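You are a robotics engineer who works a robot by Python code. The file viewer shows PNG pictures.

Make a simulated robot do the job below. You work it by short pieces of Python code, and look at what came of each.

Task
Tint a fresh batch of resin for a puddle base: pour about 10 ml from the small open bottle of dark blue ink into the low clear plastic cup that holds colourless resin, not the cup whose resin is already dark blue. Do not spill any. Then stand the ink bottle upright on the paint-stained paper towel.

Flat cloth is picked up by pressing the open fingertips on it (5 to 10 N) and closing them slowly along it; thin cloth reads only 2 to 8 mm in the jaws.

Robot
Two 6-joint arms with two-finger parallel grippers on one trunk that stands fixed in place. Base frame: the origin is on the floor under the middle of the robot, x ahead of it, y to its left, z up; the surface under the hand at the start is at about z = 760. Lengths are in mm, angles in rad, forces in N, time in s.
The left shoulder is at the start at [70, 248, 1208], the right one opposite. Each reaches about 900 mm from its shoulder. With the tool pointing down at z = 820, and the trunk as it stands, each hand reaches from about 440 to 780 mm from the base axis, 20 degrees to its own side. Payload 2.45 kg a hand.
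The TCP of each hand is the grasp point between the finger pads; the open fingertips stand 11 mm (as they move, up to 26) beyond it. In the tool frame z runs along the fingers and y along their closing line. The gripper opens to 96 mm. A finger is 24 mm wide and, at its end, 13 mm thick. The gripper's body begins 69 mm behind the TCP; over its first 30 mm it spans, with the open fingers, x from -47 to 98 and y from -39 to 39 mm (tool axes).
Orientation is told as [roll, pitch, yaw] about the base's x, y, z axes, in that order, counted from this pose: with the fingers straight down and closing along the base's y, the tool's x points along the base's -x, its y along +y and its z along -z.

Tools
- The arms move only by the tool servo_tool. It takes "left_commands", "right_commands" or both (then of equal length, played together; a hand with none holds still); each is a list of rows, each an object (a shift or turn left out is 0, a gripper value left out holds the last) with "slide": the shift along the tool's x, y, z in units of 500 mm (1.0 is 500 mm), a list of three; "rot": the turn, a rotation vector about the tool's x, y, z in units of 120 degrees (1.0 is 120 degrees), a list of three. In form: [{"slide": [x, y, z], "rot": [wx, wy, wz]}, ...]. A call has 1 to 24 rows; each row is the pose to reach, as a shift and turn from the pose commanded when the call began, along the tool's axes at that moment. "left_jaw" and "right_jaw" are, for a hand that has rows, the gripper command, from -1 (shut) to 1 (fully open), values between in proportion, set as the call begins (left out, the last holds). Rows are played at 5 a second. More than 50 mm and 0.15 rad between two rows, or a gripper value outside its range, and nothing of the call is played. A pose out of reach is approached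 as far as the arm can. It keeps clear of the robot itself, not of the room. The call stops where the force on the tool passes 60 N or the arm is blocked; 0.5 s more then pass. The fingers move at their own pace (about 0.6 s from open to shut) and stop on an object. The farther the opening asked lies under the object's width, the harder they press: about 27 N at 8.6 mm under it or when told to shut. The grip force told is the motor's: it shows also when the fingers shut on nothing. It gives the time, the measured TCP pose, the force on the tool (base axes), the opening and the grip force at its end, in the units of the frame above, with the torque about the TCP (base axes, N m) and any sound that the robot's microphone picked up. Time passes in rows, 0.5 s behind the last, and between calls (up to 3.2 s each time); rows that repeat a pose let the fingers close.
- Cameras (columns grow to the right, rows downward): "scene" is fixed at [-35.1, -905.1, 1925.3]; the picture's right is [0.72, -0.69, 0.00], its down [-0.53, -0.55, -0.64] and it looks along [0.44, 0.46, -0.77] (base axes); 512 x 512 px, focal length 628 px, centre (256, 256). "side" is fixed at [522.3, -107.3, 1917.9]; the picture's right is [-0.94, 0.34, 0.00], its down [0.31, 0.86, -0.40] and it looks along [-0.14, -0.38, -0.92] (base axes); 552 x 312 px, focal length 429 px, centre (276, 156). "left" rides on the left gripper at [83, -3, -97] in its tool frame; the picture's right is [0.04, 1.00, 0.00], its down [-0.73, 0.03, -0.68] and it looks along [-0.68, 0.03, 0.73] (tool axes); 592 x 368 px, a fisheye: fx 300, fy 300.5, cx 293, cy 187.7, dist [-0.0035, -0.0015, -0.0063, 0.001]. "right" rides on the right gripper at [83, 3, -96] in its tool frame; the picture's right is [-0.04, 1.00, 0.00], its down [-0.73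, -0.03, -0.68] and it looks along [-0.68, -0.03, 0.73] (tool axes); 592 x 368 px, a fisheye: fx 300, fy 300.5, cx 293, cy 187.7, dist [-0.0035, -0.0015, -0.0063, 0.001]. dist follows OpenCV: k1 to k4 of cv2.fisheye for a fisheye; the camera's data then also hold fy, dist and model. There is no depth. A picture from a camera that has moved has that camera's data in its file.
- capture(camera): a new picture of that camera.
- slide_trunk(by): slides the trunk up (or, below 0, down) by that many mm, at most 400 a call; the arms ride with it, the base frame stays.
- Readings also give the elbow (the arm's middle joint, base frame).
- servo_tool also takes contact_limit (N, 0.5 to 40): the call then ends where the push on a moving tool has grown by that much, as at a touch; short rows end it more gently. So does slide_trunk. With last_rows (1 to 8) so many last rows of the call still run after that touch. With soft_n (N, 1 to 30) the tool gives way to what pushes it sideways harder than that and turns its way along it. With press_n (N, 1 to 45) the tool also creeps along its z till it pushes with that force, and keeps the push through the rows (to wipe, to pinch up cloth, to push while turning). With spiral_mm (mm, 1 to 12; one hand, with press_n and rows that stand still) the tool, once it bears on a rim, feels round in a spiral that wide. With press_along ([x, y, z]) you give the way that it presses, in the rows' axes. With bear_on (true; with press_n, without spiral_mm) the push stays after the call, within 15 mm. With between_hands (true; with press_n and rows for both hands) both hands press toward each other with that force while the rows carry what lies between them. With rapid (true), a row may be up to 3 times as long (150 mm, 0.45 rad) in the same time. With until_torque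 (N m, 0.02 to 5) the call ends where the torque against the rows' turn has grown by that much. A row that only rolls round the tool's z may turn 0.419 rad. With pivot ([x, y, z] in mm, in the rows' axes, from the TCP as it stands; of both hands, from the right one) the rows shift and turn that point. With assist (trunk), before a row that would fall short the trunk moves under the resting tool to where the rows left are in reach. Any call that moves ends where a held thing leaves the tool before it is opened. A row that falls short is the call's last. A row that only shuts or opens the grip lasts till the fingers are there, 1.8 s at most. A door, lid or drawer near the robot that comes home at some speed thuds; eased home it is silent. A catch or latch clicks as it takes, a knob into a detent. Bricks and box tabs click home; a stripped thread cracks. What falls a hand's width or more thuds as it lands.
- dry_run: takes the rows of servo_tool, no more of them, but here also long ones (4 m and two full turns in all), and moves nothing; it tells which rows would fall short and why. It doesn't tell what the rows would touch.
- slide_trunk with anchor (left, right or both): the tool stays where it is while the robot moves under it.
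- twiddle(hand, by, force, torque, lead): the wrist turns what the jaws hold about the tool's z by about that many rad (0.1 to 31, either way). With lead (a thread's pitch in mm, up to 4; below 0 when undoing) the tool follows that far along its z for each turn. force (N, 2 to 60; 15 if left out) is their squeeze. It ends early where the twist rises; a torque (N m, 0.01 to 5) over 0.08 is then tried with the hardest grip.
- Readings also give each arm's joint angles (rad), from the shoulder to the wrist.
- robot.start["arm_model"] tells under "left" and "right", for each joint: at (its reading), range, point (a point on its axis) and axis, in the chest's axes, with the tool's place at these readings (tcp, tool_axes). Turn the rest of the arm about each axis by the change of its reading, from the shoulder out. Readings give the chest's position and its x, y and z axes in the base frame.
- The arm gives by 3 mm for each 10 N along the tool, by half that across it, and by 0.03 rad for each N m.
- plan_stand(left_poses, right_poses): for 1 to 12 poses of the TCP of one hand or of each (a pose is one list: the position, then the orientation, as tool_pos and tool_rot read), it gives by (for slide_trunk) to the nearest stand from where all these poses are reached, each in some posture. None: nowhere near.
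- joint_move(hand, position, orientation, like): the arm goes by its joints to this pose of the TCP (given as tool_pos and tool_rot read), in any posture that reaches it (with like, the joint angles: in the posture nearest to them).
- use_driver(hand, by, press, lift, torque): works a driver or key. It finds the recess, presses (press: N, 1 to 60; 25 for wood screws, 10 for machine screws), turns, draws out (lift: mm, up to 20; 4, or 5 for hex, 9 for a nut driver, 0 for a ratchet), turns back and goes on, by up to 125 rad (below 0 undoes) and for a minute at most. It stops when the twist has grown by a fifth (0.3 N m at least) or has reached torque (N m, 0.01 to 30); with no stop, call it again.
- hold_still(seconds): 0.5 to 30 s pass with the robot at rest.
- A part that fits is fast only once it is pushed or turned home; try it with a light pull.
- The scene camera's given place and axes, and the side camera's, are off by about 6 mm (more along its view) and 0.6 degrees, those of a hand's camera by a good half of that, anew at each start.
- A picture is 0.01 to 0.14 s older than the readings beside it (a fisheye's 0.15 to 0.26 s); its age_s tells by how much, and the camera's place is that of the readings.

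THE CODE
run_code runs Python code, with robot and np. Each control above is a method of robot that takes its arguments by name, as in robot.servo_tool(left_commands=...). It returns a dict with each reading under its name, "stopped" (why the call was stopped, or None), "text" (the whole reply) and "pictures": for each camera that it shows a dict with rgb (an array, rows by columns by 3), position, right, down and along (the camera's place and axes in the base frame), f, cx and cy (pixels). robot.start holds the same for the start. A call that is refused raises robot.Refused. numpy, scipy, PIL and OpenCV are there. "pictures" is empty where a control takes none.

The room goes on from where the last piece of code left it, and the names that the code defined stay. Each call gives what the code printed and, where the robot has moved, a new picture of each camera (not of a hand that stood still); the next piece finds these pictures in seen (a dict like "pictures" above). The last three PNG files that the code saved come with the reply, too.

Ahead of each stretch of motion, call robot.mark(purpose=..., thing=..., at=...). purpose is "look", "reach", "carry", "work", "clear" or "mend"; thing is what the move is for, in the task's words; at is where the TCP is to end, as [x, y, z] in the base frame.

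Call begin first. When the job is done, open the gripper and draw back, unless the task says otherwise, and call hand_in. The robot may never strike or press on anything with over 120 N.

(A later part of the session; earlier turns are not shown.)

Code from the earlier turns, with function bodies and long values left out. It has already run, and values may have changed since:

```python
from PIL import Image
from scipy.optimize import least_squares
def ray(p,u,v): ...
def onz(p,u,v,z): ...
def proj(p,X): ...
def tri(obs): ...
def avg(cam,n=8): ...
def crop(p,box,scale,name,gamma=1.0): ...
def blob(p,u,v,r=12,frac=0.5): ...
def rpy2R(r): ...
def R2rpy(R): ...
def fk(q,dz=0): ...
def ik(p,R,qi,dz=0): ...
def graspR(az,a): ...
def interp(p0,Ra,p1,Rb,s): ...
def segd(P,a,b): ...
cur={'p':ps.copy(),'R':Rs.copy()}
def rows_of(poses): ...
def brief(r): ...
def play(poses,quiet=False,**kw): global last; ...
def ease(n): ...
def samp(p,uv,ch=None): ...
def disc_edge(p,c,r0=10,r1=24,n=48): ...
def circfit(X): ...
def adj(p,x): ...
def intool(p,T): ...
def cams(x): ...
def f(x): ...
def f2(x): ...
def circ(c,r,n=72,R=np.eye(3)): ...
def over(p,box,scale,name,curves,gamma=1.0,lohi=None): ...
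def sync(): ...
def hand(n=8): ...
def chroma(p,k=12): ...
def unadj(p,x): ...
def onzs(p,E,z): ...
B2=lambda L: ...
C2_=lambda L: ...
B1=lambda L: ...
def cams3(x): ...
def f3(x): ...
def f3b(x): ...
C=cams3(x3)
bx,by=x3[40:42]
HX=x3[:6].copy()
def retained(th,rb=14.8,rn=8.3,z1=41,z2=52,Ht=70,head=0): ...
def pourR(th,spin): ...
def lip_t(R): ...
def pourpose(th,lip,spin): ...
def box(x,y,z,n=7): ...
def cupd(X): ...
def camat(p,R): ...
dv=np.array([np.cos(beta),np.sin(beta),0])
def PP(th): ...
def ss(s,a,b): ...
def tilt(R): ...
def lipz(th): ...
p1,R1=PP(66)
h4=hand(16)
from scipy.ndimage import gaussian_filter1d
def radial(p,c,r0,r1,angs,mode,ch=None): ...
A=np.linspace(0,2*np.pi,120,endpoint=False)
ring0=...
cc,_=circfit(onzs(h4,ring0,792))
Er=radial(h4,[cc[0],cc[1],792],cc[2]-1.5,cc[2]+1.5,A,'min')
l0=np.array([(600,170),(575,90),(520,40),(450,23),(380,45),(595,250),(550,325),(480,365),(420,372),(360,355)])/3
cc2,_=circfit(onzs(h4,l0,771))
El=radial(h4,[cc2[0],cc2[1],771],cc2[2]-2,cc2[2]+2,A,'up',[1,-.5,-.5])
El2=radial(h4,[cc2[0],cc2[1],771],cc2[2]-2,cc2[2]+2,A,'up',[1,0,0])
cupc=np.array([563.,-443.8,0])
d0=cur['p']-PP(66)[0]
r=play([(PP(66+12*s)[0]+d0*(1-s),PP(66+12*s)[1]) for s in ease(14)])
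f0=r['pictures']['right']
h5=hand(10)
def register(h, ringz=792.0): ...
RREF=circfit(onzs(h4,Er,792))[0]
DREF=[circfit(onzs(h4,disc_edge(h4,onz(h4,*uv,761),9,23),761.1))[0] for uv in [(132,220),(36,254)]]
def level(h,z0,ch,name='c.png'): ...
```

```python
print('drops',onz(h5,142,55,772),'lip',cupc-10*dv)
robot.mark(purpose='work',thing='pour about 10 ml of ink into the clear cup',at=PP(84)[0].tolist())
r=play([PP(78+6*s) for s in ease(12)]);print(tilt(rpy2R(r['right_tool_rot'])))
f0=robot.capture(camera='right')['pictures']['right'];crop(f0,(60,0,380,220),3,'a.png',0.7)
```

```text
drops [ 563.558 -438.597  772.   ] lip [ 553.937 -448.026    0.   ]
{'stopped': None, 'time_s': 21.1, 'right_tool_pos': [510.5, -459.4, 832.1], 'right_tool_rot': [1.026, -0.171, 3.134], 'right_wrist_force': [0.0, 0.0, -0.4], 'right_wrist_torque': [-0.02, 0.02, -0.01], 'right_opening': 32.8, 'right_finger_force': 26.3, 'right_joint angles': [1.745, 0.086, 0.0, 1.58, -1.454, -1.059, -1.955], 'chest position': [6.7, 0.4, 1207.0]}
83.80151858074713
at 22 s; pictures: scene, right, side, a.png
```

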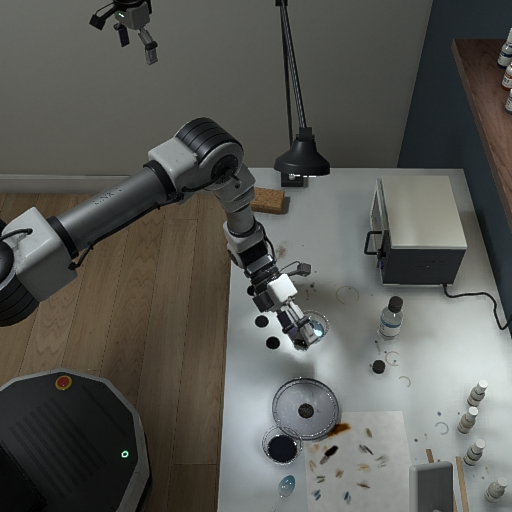

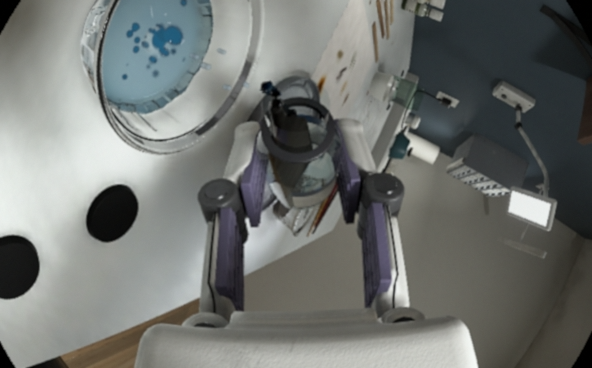

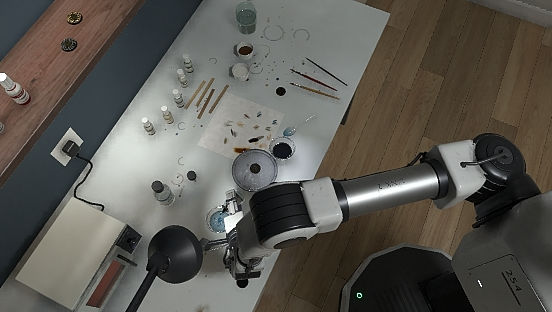

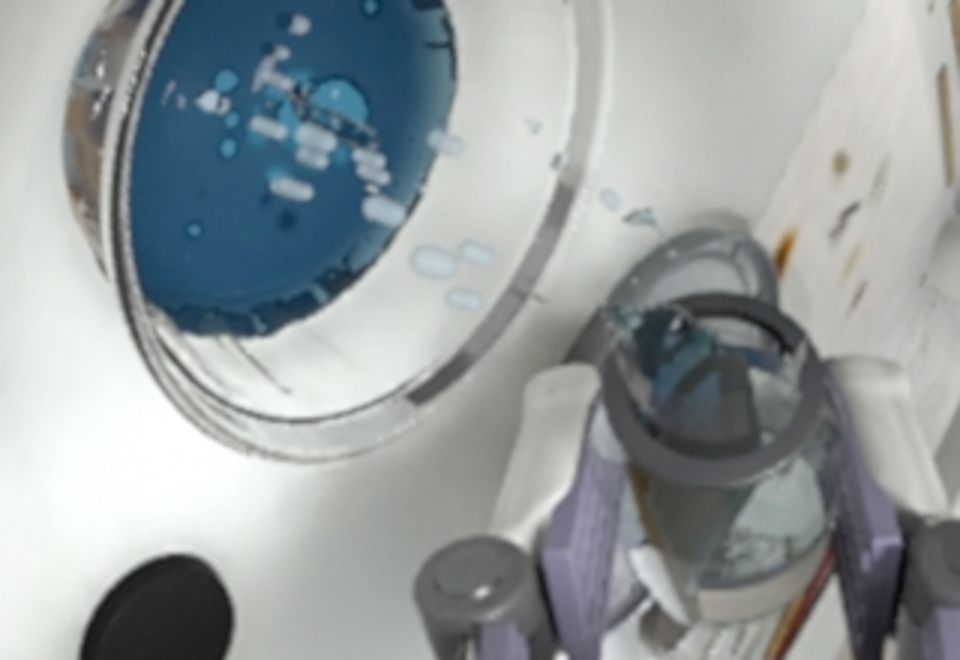

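```python
f1=seen['right'];crop(f1,(60,0,380,220),3,'a.png',0.7)
rr_=robot.capture(camera='right');print({k:v for k,v in rr_.items() if k!='pictures'})
f2_=rr_['pictures']['right'];crop(f2_,(60,0,380,220),3,'b.png',0.7)
print(f0['age_s'],f1['age_s'],f2_['age_s'],f0['position'],f1['position'],f2_['position'])
```

```text
{'stopped': None, 'text': 'taken', 'taken': ''}
0.168 0.168 0.167 [ 603.8 -379.6  870.6] [ 603.8 -379.6  870.7] [ 603.8 -379.6  870.7]
at 26 s; pictures: a.png, b.png
```

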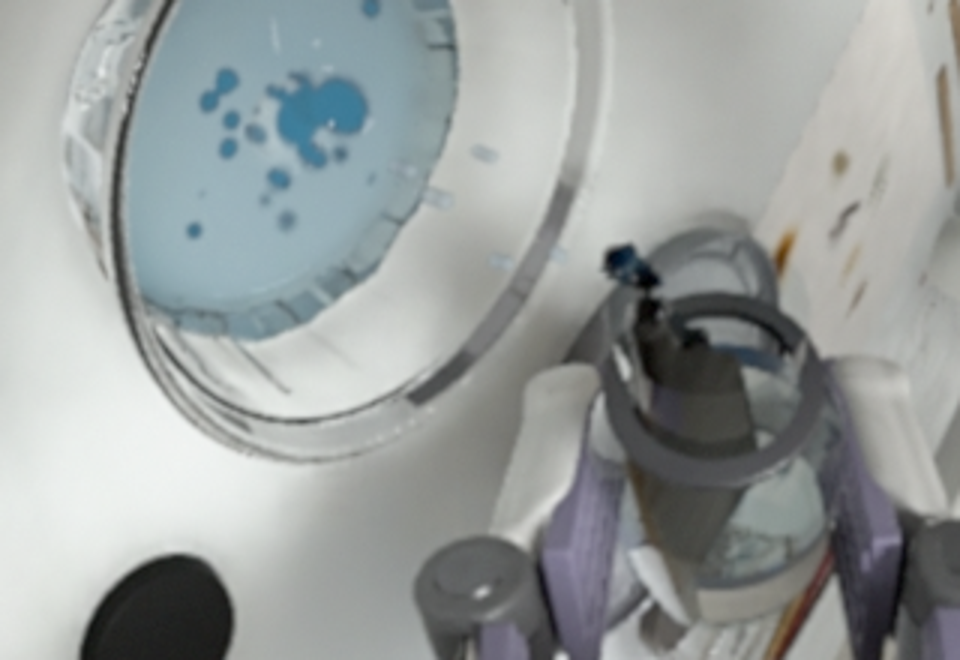

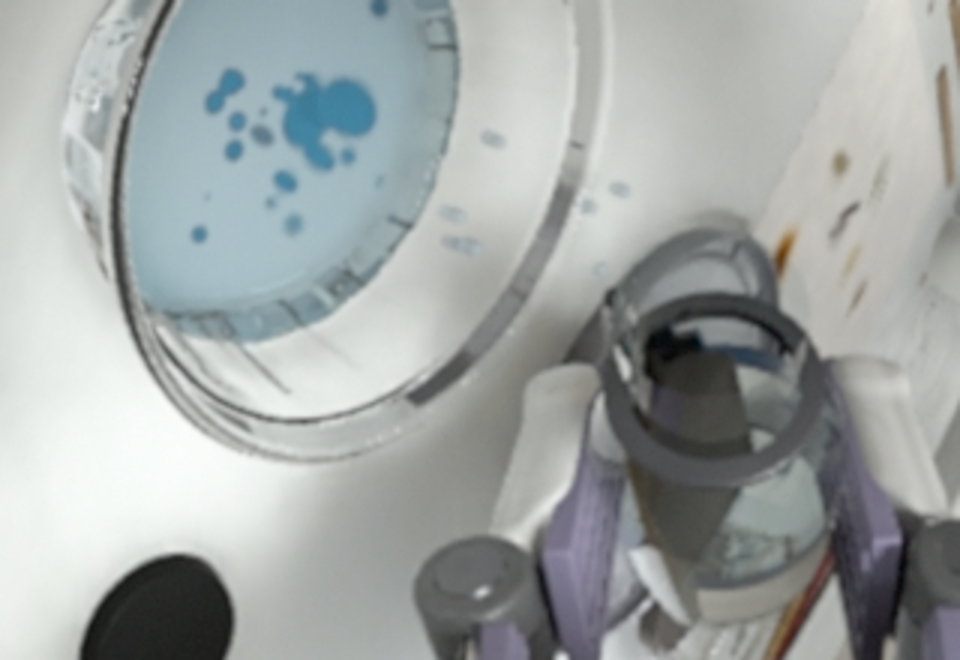

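```python
f3_=robot.capture(camera='right')['pictures']['right']
def shift_reg(h):
    cc=np.array([DREF[0][0],DREF[0][1],761.1])
    for it in range(2):
        E=disc_edge(h,cc,9,23);f_,_=circfit(onzs(h,E,761.1));cc[:2]=f_[:2]
    q=dict(h);q['position']=h['position']-np.r_[cc[:2]-DREF[0][:2],0];return q
zs=np.arange(800,764,-.1);AZS=np.radians(np.arange(140,270,.25))
def unwrap(h):
    ZZ,AA=np.meshgrid(zs,AZS,indexing='ij');rr=28.5+(ZZ-772)*.24
    uv=proj(h,np.c_[(RREF[0]+rr*np.cos(AA)).ravel(),(RREF[1]+rr*np.sin(AA)).ravel(),ZZ.ravel()])
    return np.stack([samp(h,uv,np.eye(3)[k]).reshape(ZZ.shape) for k in range(3)],2)
def sheet(hs,name):
    U=[unwrap(shift_reg(h)) for h in hs];V=[]
    for u in U:
        u=u.copy()
        for z in range(770,800,5): u[int(round((800-z)*10)),::6]=[255,0,0]
        V.append(u)
    if len(V)%2: V.append(V[0]*0)
    Image.fromarray(np.vstack([np.hstack(V[i:i+2]) for i in range(0,len(V),2)]).clip(0,255).astype(np.uint8)).save(name);return U
U=sheet([h4,h5,adj(f0,HX),adj(f1,HX),adj(f2_,HX),adj(f3_,HX)],'a.png')
def edges(u):
    out=[]
    for a0 in range(160,250,15):
        m=(np.degrees(AZS)>=a0)&(np.degrees(AZS)<a0+15);pr=u[:,m].mean(1)
        g=np.gradient(gaussian_filter1d(pr[:,0],3));k=(zs<783)&(zs>767)
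        out.append(round(float(zs[k][g[k].argmin()]),1))
    return out
for u in U: print(edges(u))
crop(f3_,(60,0,380,220),3,'b.png',0.7)
```

```text
[771.6, 772.1, 772.4, 772.1, 772.2, 771.6]
[770.6, 771.4, 771.3, 771.7, 772.1, 772.3]
[772.7, 772.6, 772.7, 772.9, 773.2, 773.1]
[773.3, 772.9, 773.4, 773.1, 773.5, 773.9]
[773.7, 774.1, 774.1, 774.2, 774.6, 774.4]
[773.9, 774.3, 774.1, 774.2, 774.6, 774.3]
at 30 s; pictures: a.png, b.png
```

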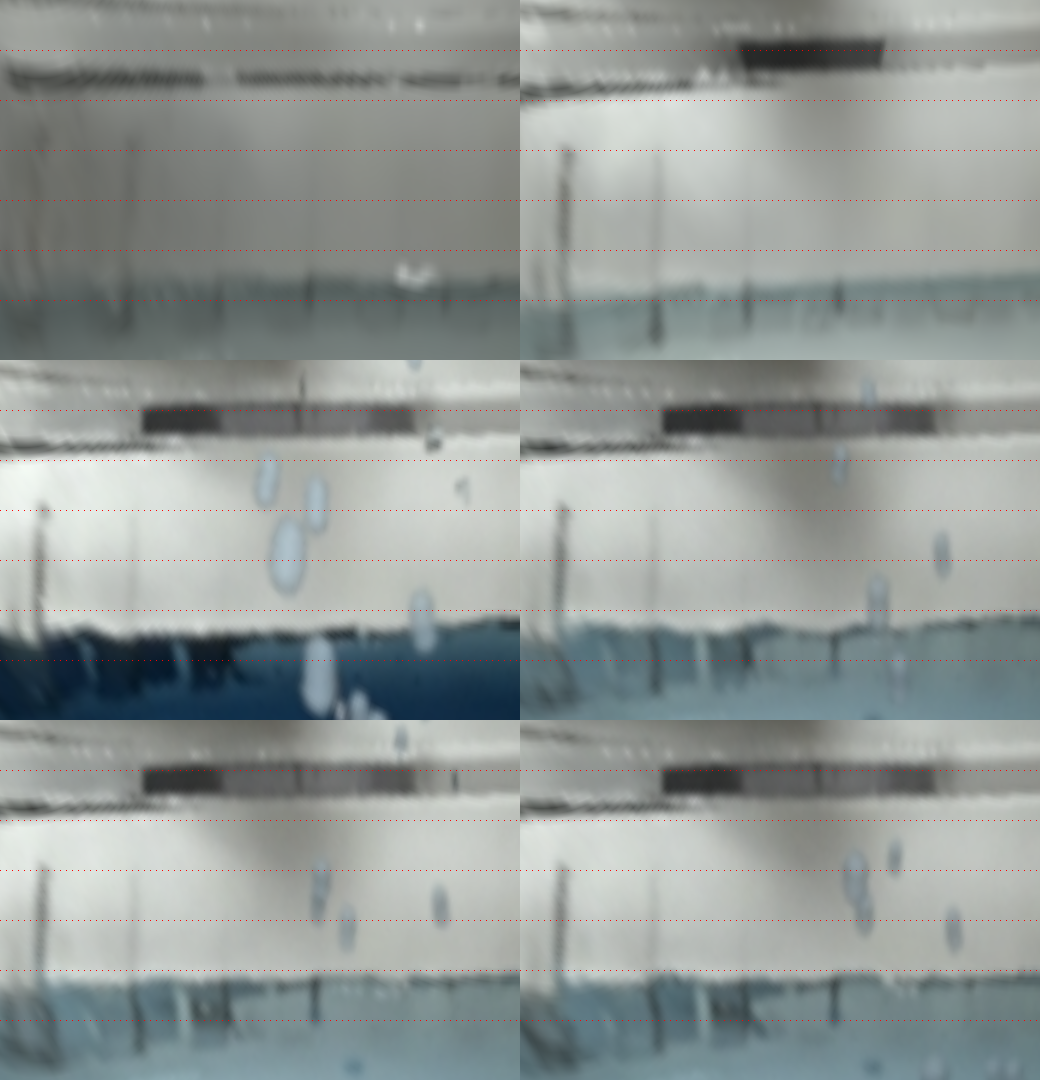

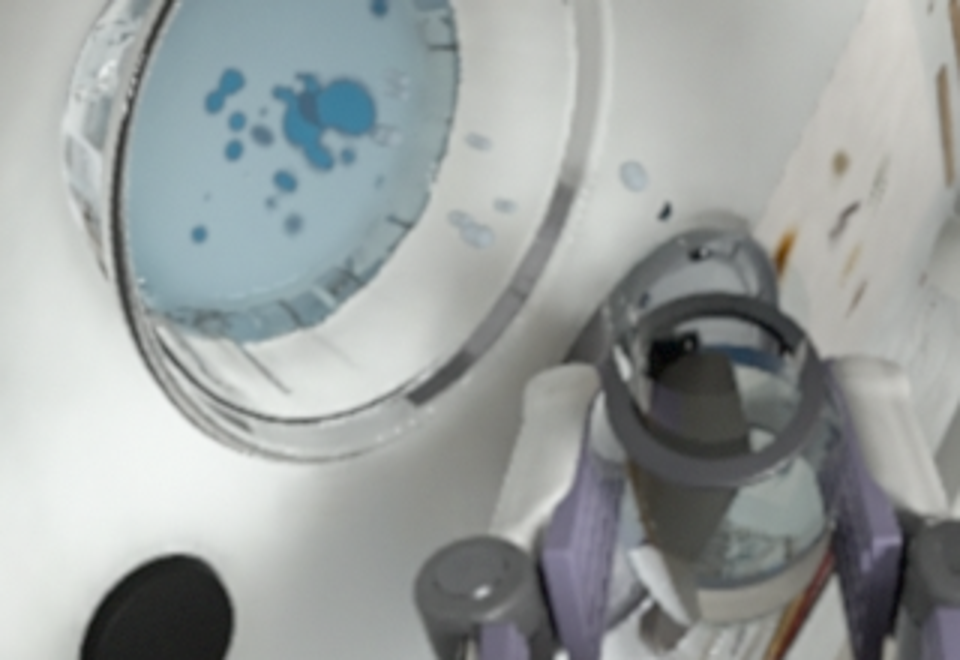

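```python
f4_=robot.capture(camera='right')['pictures']['right']
robot.mark(purpose='work',thing='pour about 10 ml of ink into the clear cup',at=PP(85.7)[0].tolist())
r=play([PP(84+1.7*s) for s in ease(6)]);print(tilt(rpy2R(r['right_tool_rot'])))
f5_=robot.capture(camera='right')['pictures']['right']
def freeboard(u):
    az=np.degrees(AZS);out=[]
    def sub(g,k):
        i=np.nonzero(k)[0][g[k].argmin()];a,b,c=g[i-1:i+2];return zs[i]-0.1*0.5*(a-c)/(a-2*b+c)
    for a0,a1,mode in [(145,160,'ring'),(160,172,'ring'),(202,215,'ledge'),(215,228,'ledge'),(228,250,'ledge')]:
        pr=u[:,(az>=a0)&(az<a1)].mean(1)[:,0];sm=gaussian_filter1d(pr,2);g=np.gradient(sm)
        zl=sub(g,(zs<783)&(zs>767));k=(zs<795)&(zs>789)
        zt=sub(sm,k) if mode=='ring' else sub(-g,k)
        out.append(zt-zl)
    return np.array(out)
U=sheet([h5,adj(f3_,HX),adj(f4_,HX),adj(f5_,HX)],'a.png');FB0=freeboard(U[0]);print(FB0)
def ml(dz): return np.pi*(28.5+.12*dz)**2*dz/1000
for u in U[1:]:
    d=FB0-freeboard(u);print(d,round(ml(d.mean()),1))
crop(f5_,(60,0,380,220),3,'b.png',0.7)
```

```text
{'stopped': None, 'time_s': 33.7, 'right_tool_pos': [510.9, -459.0, 832.0], 'right_tool_rot': [1.036, -0.199, 3.13], 'right_wrist_force': [-0.1, -0.1, -1.1], 'right_wrist_torque': [0.0, -0.03, 0.03], 'right_opening': 32.8, 'right_finger_force': 26.4, 'right_joint angles': [1.737, 0.08, 0.0, 1.559, -1.431, -1.079, -1.995], 'chest position': [6.6, 0.4, 1207.0]}
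85.49190870894513
[21.031 20.707 21.414 21.088 20.745]
[3.546 3.195 3.277 3.422 2.686] 8.5
[3.453 3.301 3.281 3.451 2.709] 8.5
[4.447 3.649 4.284 3.803 3.518] 10.4
at 34 s; pictures: scene, side, a.png, b.png
```

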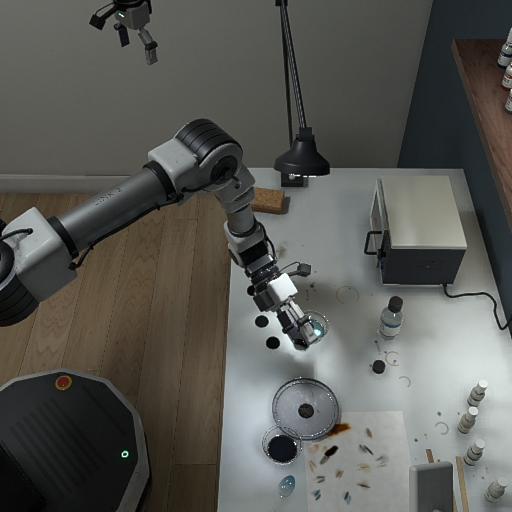

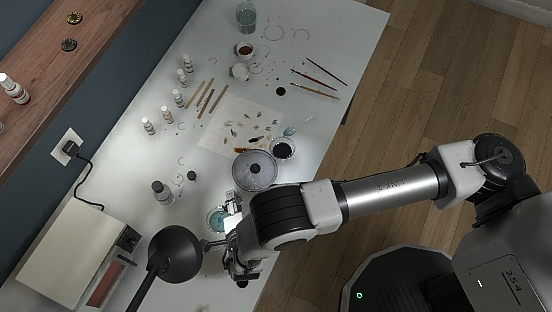

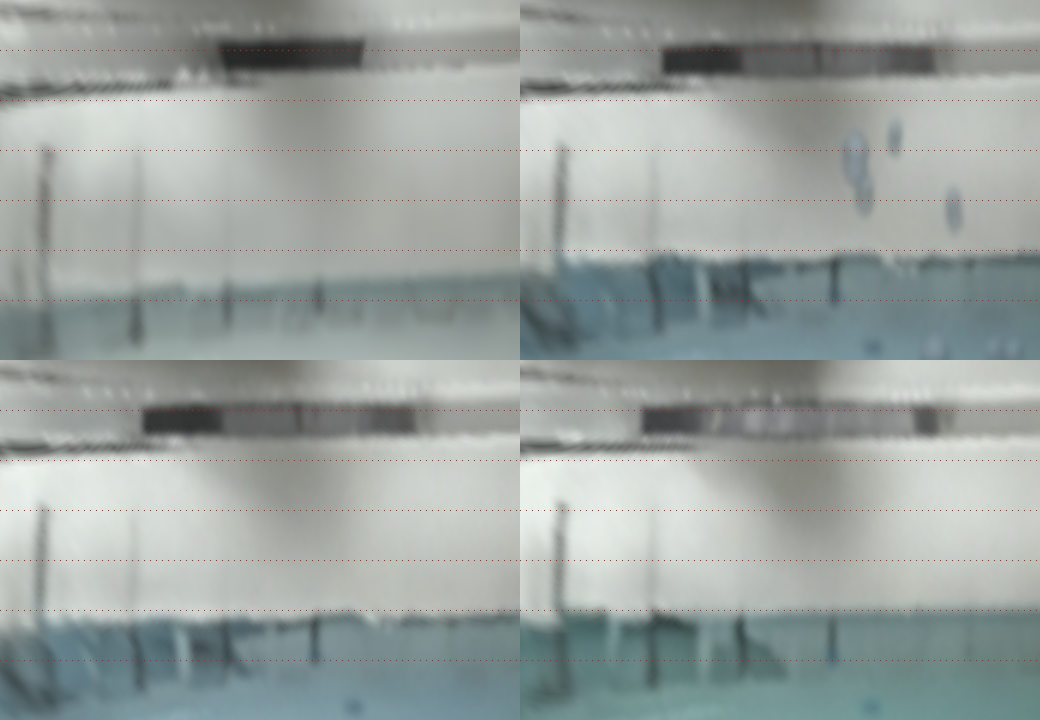

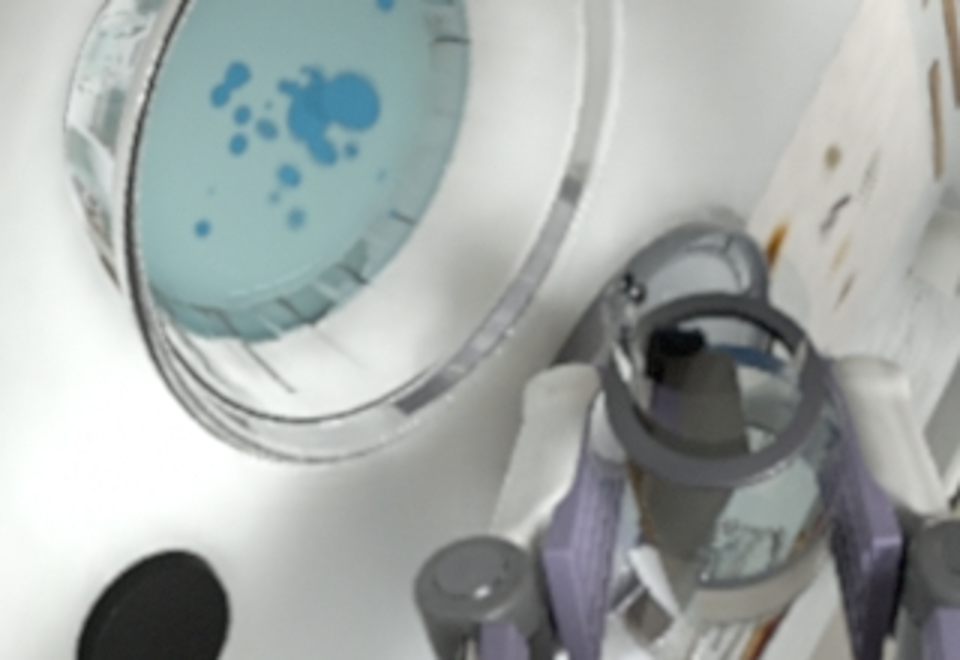

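```python
f6_=robot.capture(camera='right')['pictures']['right']
robot.mark(purpose='work',thing='end the pour of ink over the clear cup',at=p1.tolist())
r=play([(PP(85.7-19.7*s)[0]+d0*s,PP(85.7-19.7*s)[1]) for s in ease(9)]);print(tilt(rpy2R(r['right_tool_rot'])))
f7_=robot.capture(camera='right')['pictures']['right']
U=sheet([h5,adj(f6_,HX),h4,adj(f7_,HX)],'a.png')
d=FB0-freeboard(U[1]);print(d,round(ml(d.mean()),1))
print(edges(U[2]),edges(U[3]))
crop(f6_,(60,0,380,220),3,'b.png',0.7);crop(f7_,(60,0,380,220),3,'c.png',0.7)
```

```text
{'stopped': None, 'time_s': 36.3, 'right_tool_pos': [510.1, -459.9, 840.1], 'right_tool_rot': [0.893, 0.11, 3.141], 'right_wrist_force': [0.2, -0.9, 0.2], 'right_wrist_torque': [0.03, -0.02, 0.0], 'right_opening': 32.8, 'right_finger_force': 25.7, 'right_joint angles': [1.848, 0.147, 0.0, 1.77, -1.738, -0.922, -1.529], 'chest position': [6.5, 0.3, 1207.0]}
66.0013706000053
[4.456 3.67  4.278 3.826 3.525] 10.4
[771.6, 772.1, 772.4, 772.1, 772.2, 771.6] [774.5, 775.3, 775.5, 775.4, 775.4, 775.2]
at 37 s; pictures: scene, right, side, a.png, b.png, c.png
```

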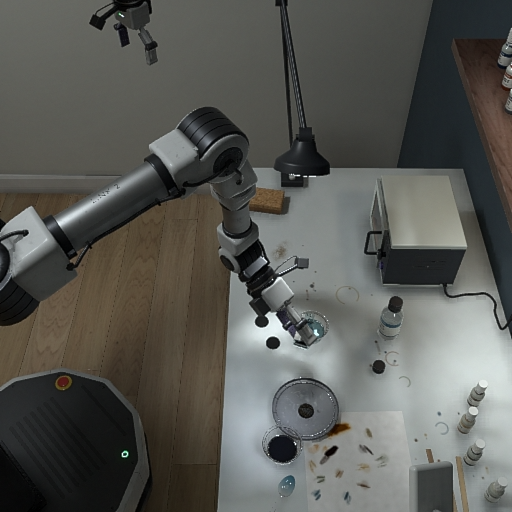

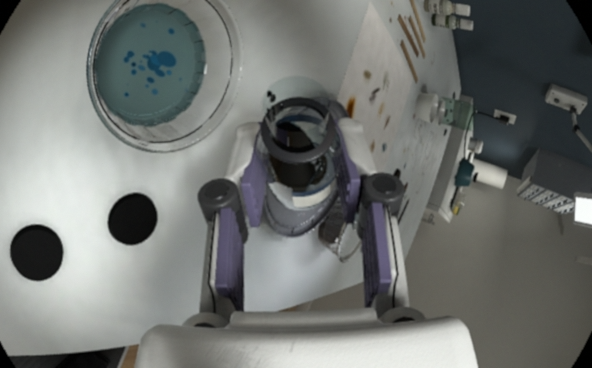

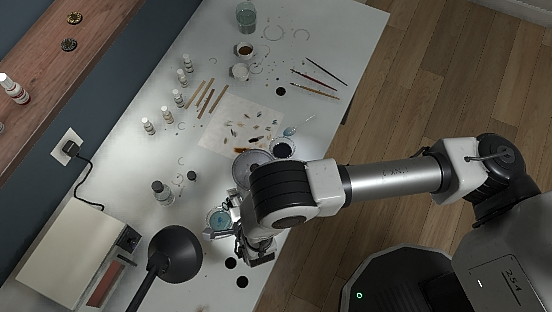

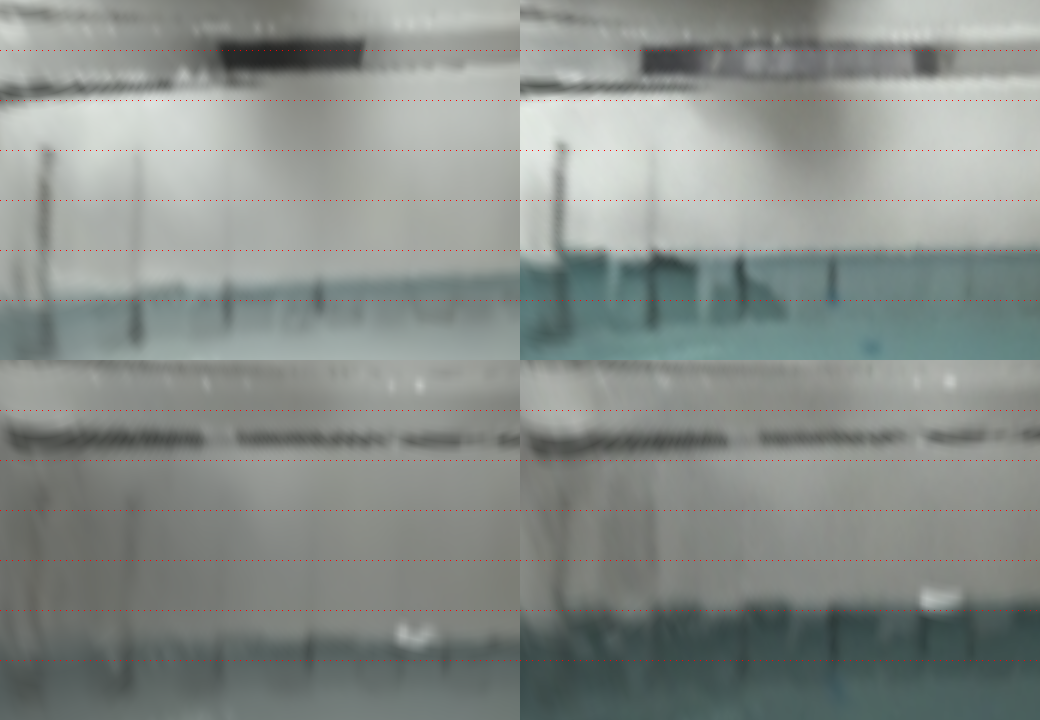

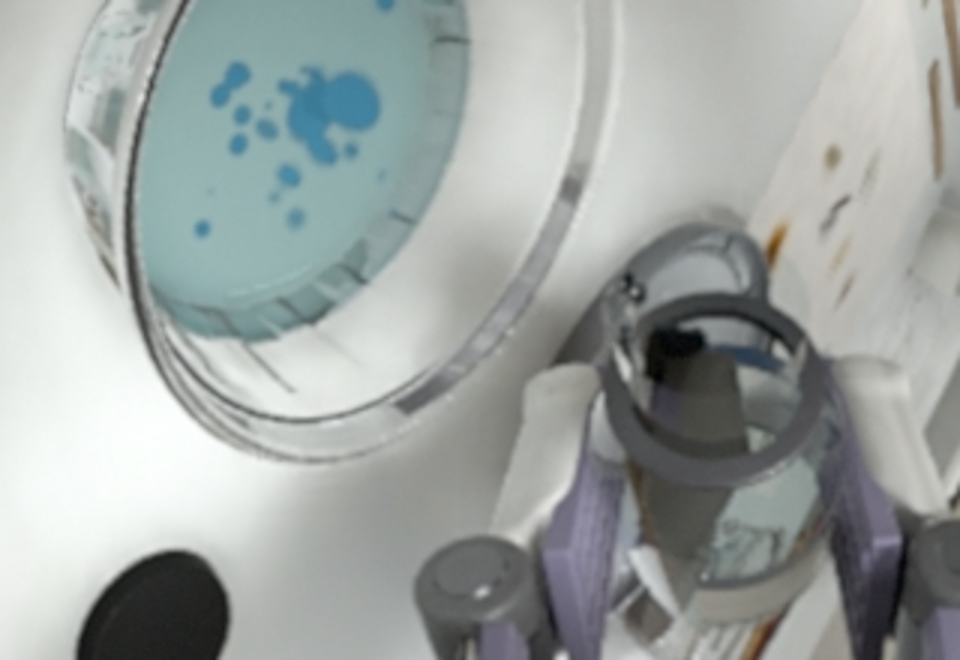

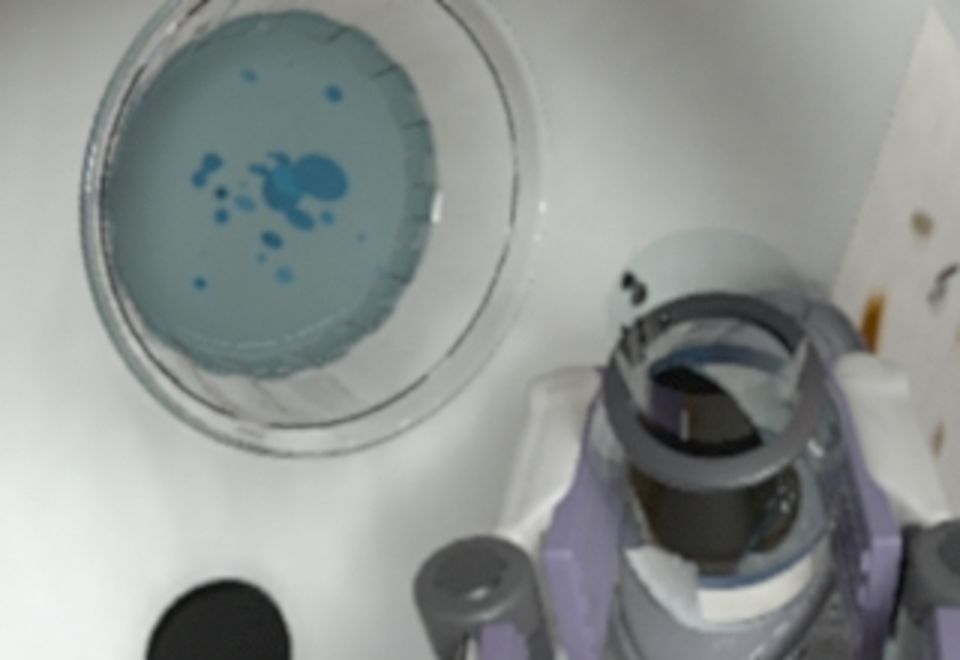

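```python
h8=hand(16)
z4=level(h4,771.5,[1,-.5,-.5],'c.png');z8=level(h8,775,[1,-.5,-.5],'c.png');print(ml(z8-z4))
z4=level(h4,771.5,[1,0,0],'c.png');z8=level(h8,775,[1,0,0],'c.png');print(ml(z8-z4))
def top(h,z):
    g=np.arange(-38,38,.2);X,Y=np.meshgrid(g+RREF[0],-g+RREF[1]);uv=proj(h,np.c_[X.ravel(),Y.ravel(),np.full(X.size,z)])
    return np.stack([samp(h,uv,np.eye(3)[k]).reshape(X.shape) for k in range(3)],2)
V=[top(shift_reg(h),z) for h,z in [(h4,772),(h5,772),(adj(f1,HX),773.5),(adj(f4_,HX),774.5),(adj(f6_,HX),775.3),(h8,775.3)]]
Image.fromarray(np.vstack([np.hstack(V[:3]),np.hstack(V[3:])]).clip(0,255).astype(np.uint8)).save('a.png')
ims=[]
for h in [h4,h8]:
    crop(h,(250,70,350,215),6,'t.png',0.5);ims.append(np.array(Image.open('t.png')))
import os;os.remove('t.png')
Image.fromarray(np.hstack(ims)).save('b.png')
```

```text
reg [-0.04   0.132  0.032  0.001  0.     0.001] free z,r 772.52 28.31 res 0.1 far-edge z 772.01
reg [-0.84  -0.261  0.356  0.     0.001  0.   ] free z,r 775.76 29.0 res 0.19 far-edge z 775.27
8.545960895402267
reg [-0.04   0.132  0.032  0.001  0.     0.001] free z,r 772.54 28.18 res 0.14 far-edge z 771.88
reg [-0.84  -0.261  0.356  0.     0.001  0.   ] free z,r 774.65 29.65 res 0.32 far-edge z 775.3
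8.98055619233449
at 37 s; pictures: c.png, a.png, b.png
```

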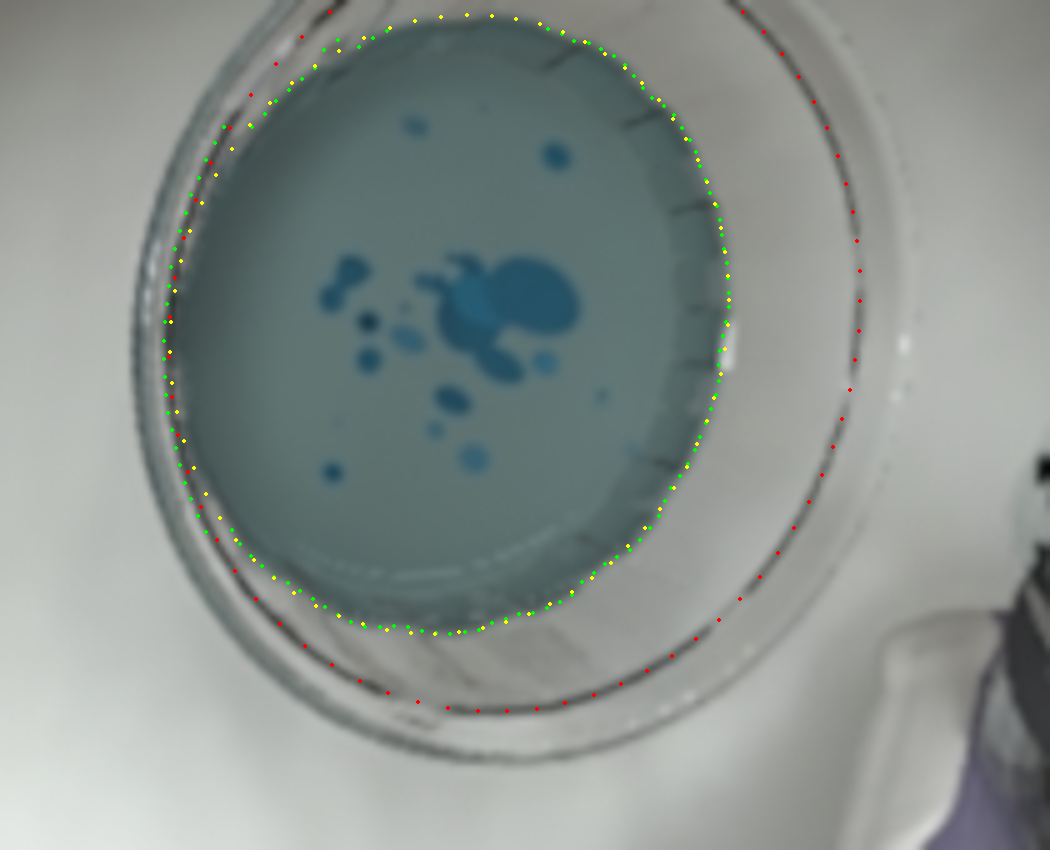

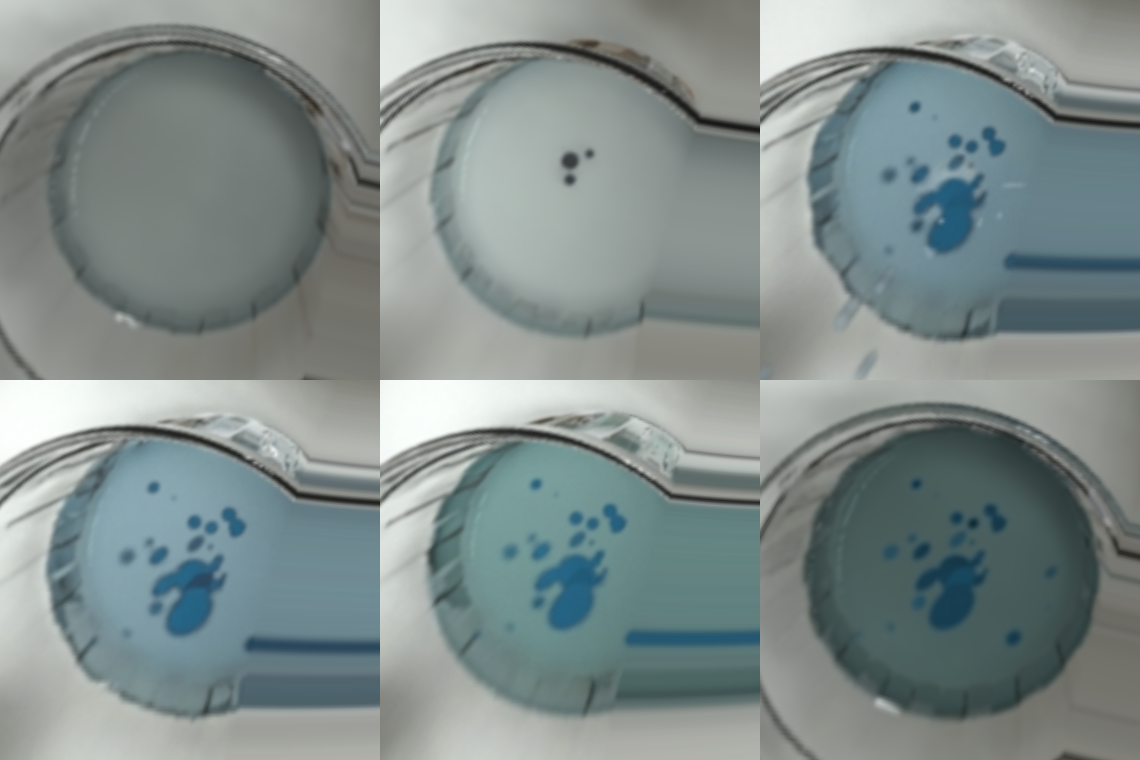

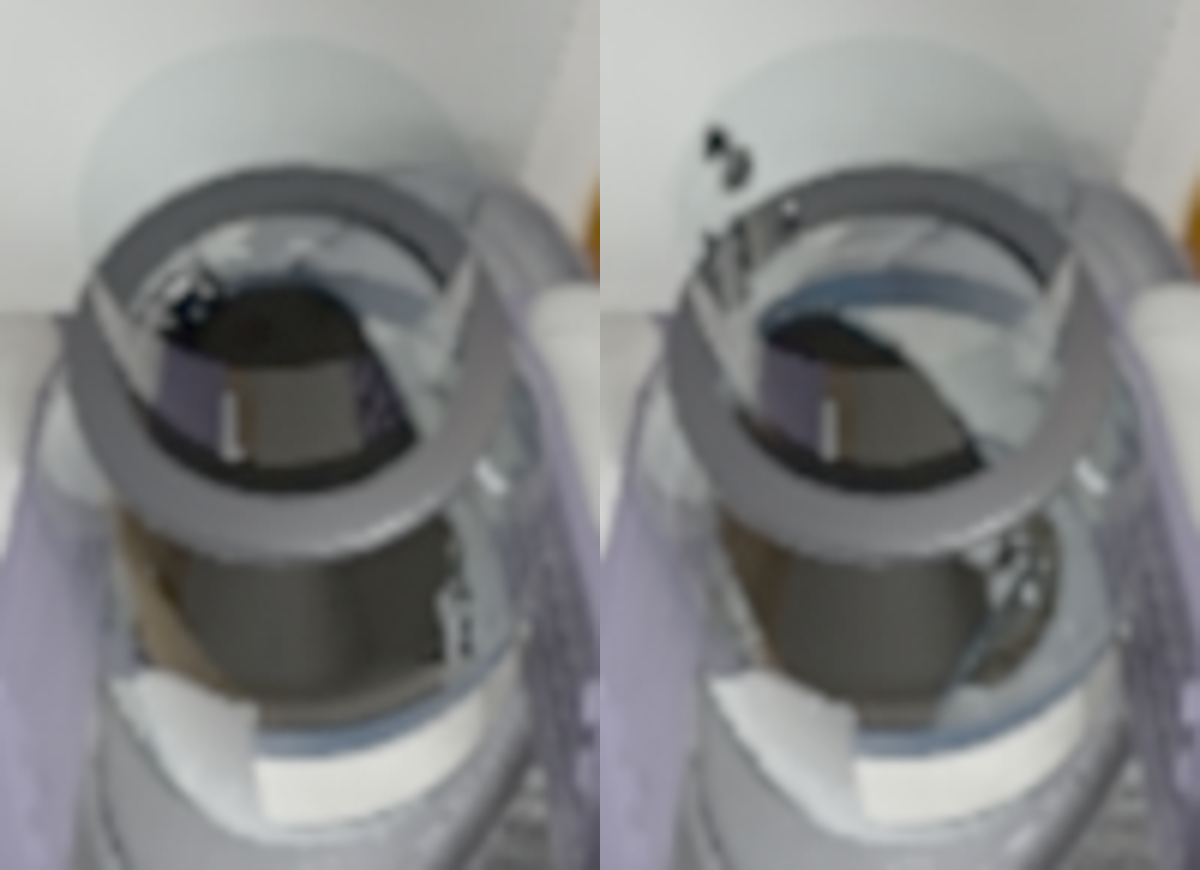

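```python
cb=dict(C['h2']);cb['position']=cb['position']-np.array([bx+0.7,by,0])   # camera in the bottle's frame (axis at 0,0; z as on the table)
Cb=np.c_[cb['right'],cb['down'],cb['along']]
def prof(z): return np.interp(z,[762.5,803,814,832],[14.8,14.8,8.3,8.3])
zz=np.linspace(762.5,832,500)
def vol(up,lev):
    s=np.hypot(*up[:2]);r=prof(zz);d=np.clip((zz*up[2]-lev)/s/r,-1,1)
    return np.trapezoid(r*r*(np.arccos(d)-d*np.sqrt(1-d*d)),zz)/1000
from scipy.optimize import brentq
def inkline(h,V):
    up=Cb@np.array([h['right'][2],h['down'][2],h['along'][2]]);lev=brentq(lambda l:vol(up,l)-V,760*up[2]-20,835*up[2]+20)
    s=np.hypot(*up[:2]);e=up[:2]/s;n=np.array([-e[1],e[0]]);z=zz[::5];d=(lev-z*up[2])/s;r=prof(z);k=abs(d)<r;w=np.sqrt(r[k]**2-d[k]**2)
    X=[np.c_[d[k,None]*e+sg*w[:,None]*n,z[k]] for sg in(-1,1)]
    if k[0]: X.append(np.linspace(X[0][0],X[1][0],20))
    return np.vstack(X)
def two(items,name):
    ims=[]
    for h,Vs in items:
        q=dict(cb);q['rgb']=h['rgb']
        over(q,(250,70,350,215),6,'t.png',[inkline(h,V) for V in Vs]+[circ([0,0,816.7],12.5)],0.5);ims.append(np.array(Image.open('t.png')))
    os.remove('t.png');Image.fromarray(np.hstack(ims)).save(name)
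two([(h4,[19,22,25]),(h8,[10,13,16])],'a.png')
two([(h5,[19,22,25]),(adj(f6_,HX),[10,13,16])],'b.png')
two([(adj(f1,HX),[10,13,16]),(adj(f4_,HX),[10,13,16])],'c.png')
```

```text
at 37 s; pictures: a.png, b.png, c.png
```

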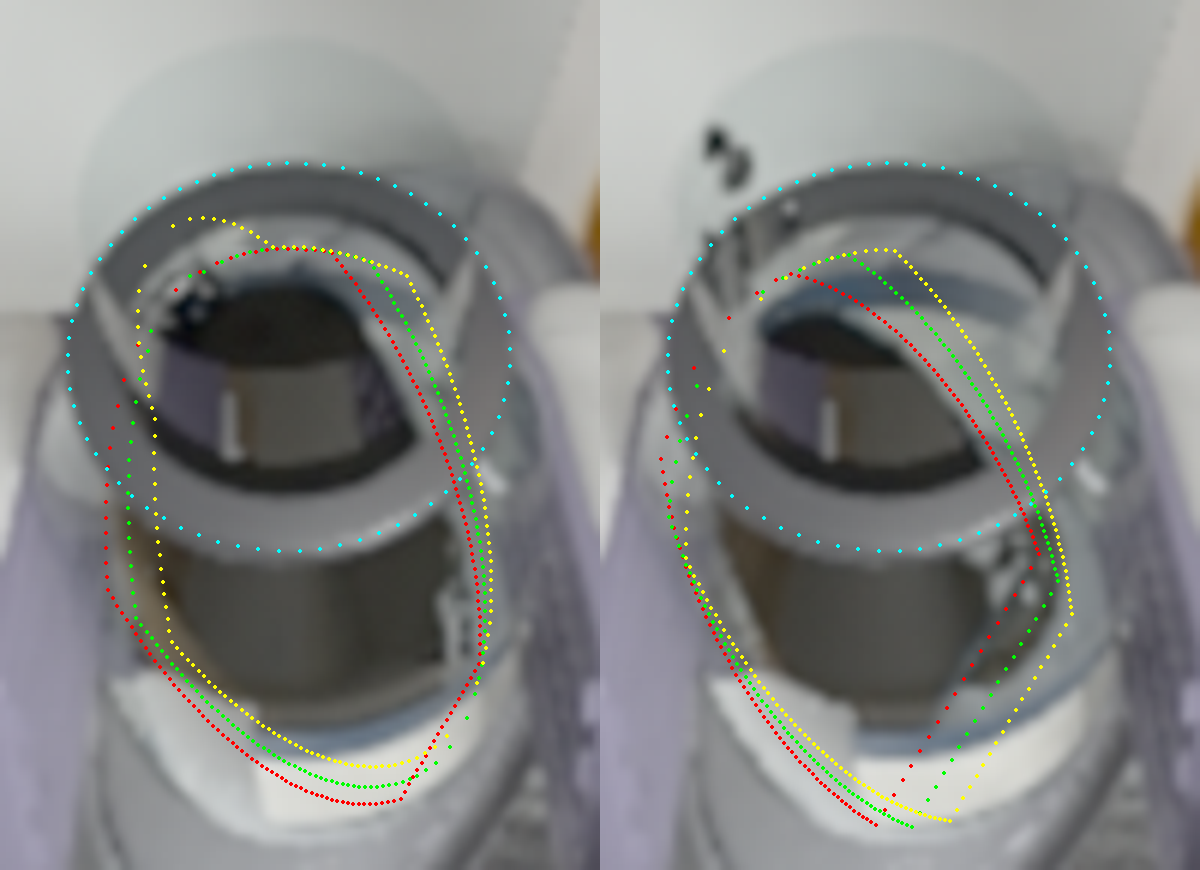

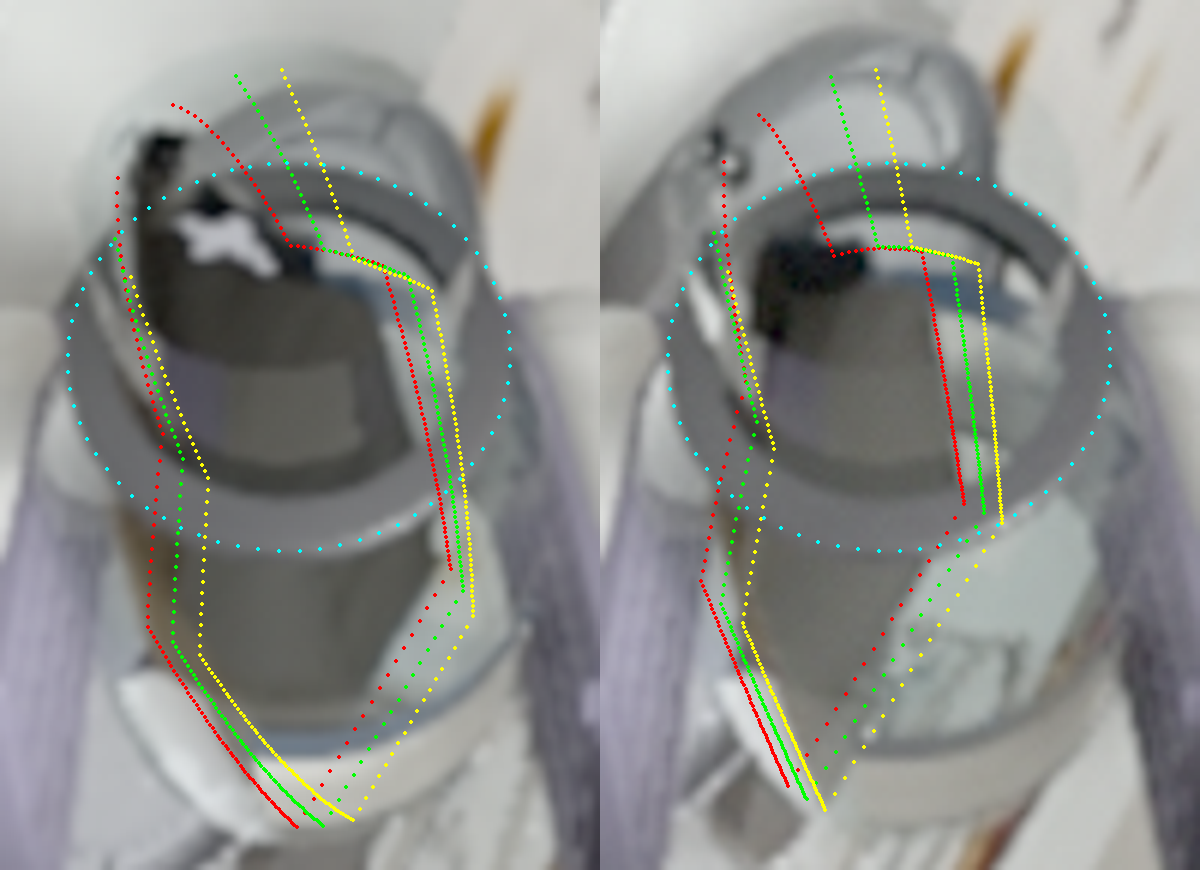

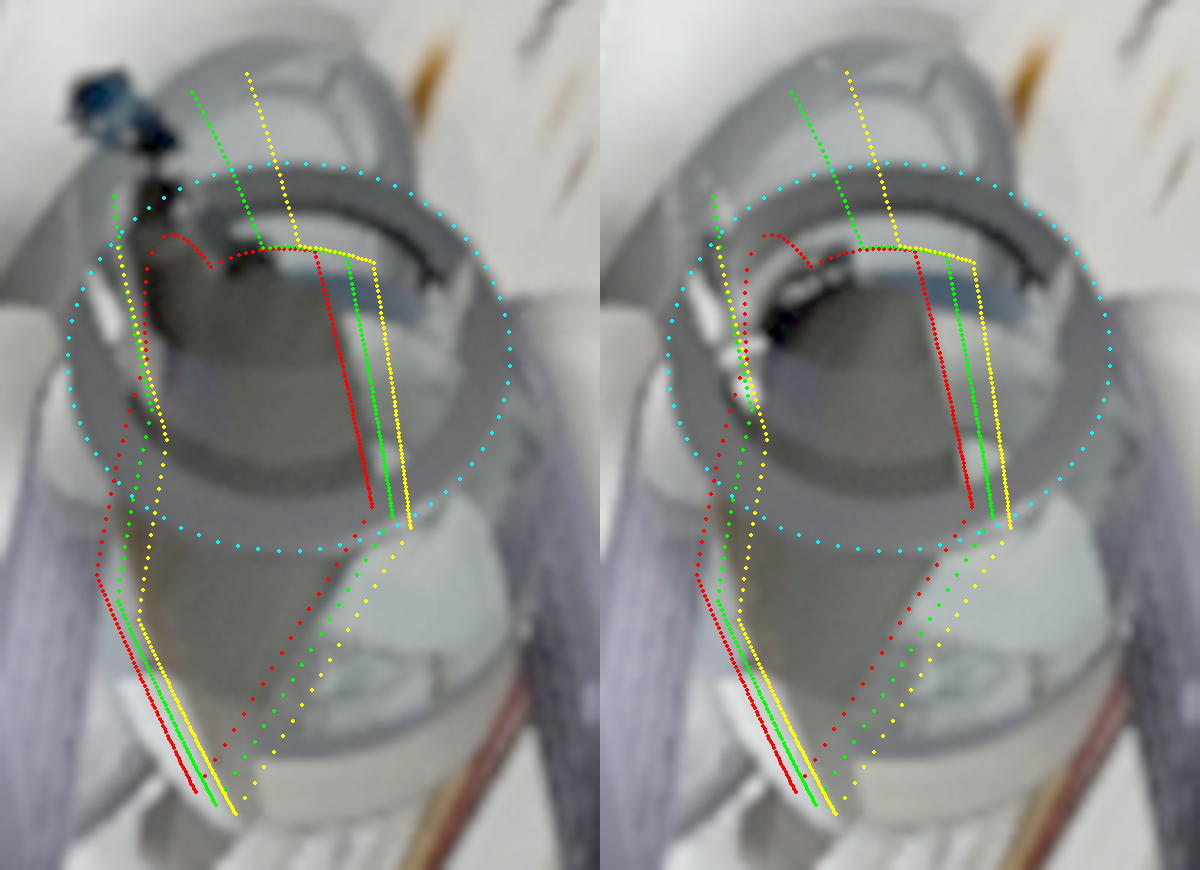

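```python
ZC=lambda L:np.array(L)/6+[250,70]
data=[(h4,0,ZC([(340,300),(362,330),(385,375),(405,415),(415,435),(235,300),(280,284),(315,286)])),
(h5,1,ZC([(380,325),(395,380),(410,440),(320,285),(360,300),(430,570),(400,620),(372,680)])),
(adj(f4_,HX),2,ZC([(325,320),(340,400),(355,470),(270,280),(310,285),(335,562),(305,610),(280,665)])),
(adj(f6_,HX),3,ZC([(328,320),(338,390),(348,460),(280,278),(315,282),(320,562),(290,615),(262,665)])),
(h8,4,ZC([(165,335),(200,315),(240,320),(290,350),(335,400),(385,460)]))]
def model(h,V,rb,z0,z1,z2):
    z=np.linspace(z0,832,400);r=np.interp(z,[z0,z1,z2,832],[rb,rb,8.2,8.2])
    up=Cb@np.array([h['right'][2],h['down'][2],h['along'][2]]);s=np.hypot(*up[:2])
    def v(l):
        d=np.clip((z*up[2]-l)/s/r,-1,1);return np.trapezoid(r*r*(np.arccos(d)-d*np.sqrt(1-d*d)),z)/1000
    return up,brentq(lambda l:v(l)-V,755*up[2]-20,835*up[2]+20)
def resid(x,rb,z0,tie):
    z1,z2,ox,oy,inset=x[:5];out=[];q=dict(cb);q['position']=cb['position']+[ox,oy,0]
    for h,i,E in data:
        up,lev=model(h,x[5+tie[i]],rb,z0,z1,z2);o=q['position'];d=onzs(q,E,780)-o
        X=o+d*((lev-o@up)/(d@up))[:,None];rr=np.hypot(X[:,0],X[:,1]);k=(rb-8.2)/(z2-z1)
        out.append(np.max([rr-rb,z0-X[:,2],(rr-rb+k*(X[:,2]-z1))/np.hypot(1,k)],0)+inset)
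    return np.r_[np.concatenate(out)/.3,ox/.5,oy/.5,(z2-812)/3,inset/2]
for rb,z0 in [(14,763),(14.4,762.5),(14.9,762)]:
  for tie in [[0,1,2,3,4],[0,0,1,1,1]]:
    v0=[20,20,11,11,11] if tie[1] else [20,11]
    s=least_squares(resid,np.r_[800,812,0,0,0.5,v0],args=(rb,z0,tie));print(rb,z0,s.x.round(1),np.std(s.fun).round(2))
```

```text
14 763 [804.3 814.7  -0.4   2.4   4.4  20.8  22.9  12.9  12.5  12.5] 1.81
14 763 [804.8 814.9  -0.3   2.5   4.6  21.7  12.8] 1.96
14.4 762.5 [804.3 814.8  -0.2   2.5   4.6  21.5  21.7  13.4  13.   13. ] 1.86
14.4 762.5 [804.4 814.9  -0.2   2.4   4.6  21.6  13.1] 1.97
14.9 762 [801.6 813.7  -0.    0.9   2.5  19.5  19.2  11.6  11.2  11.3] 1.43
14.9 762 [801.4 813.9  -0.1   1.    2.6  19.4  11.6] 1.58
at 37 s; pictures: none, as the robot has not moved
```

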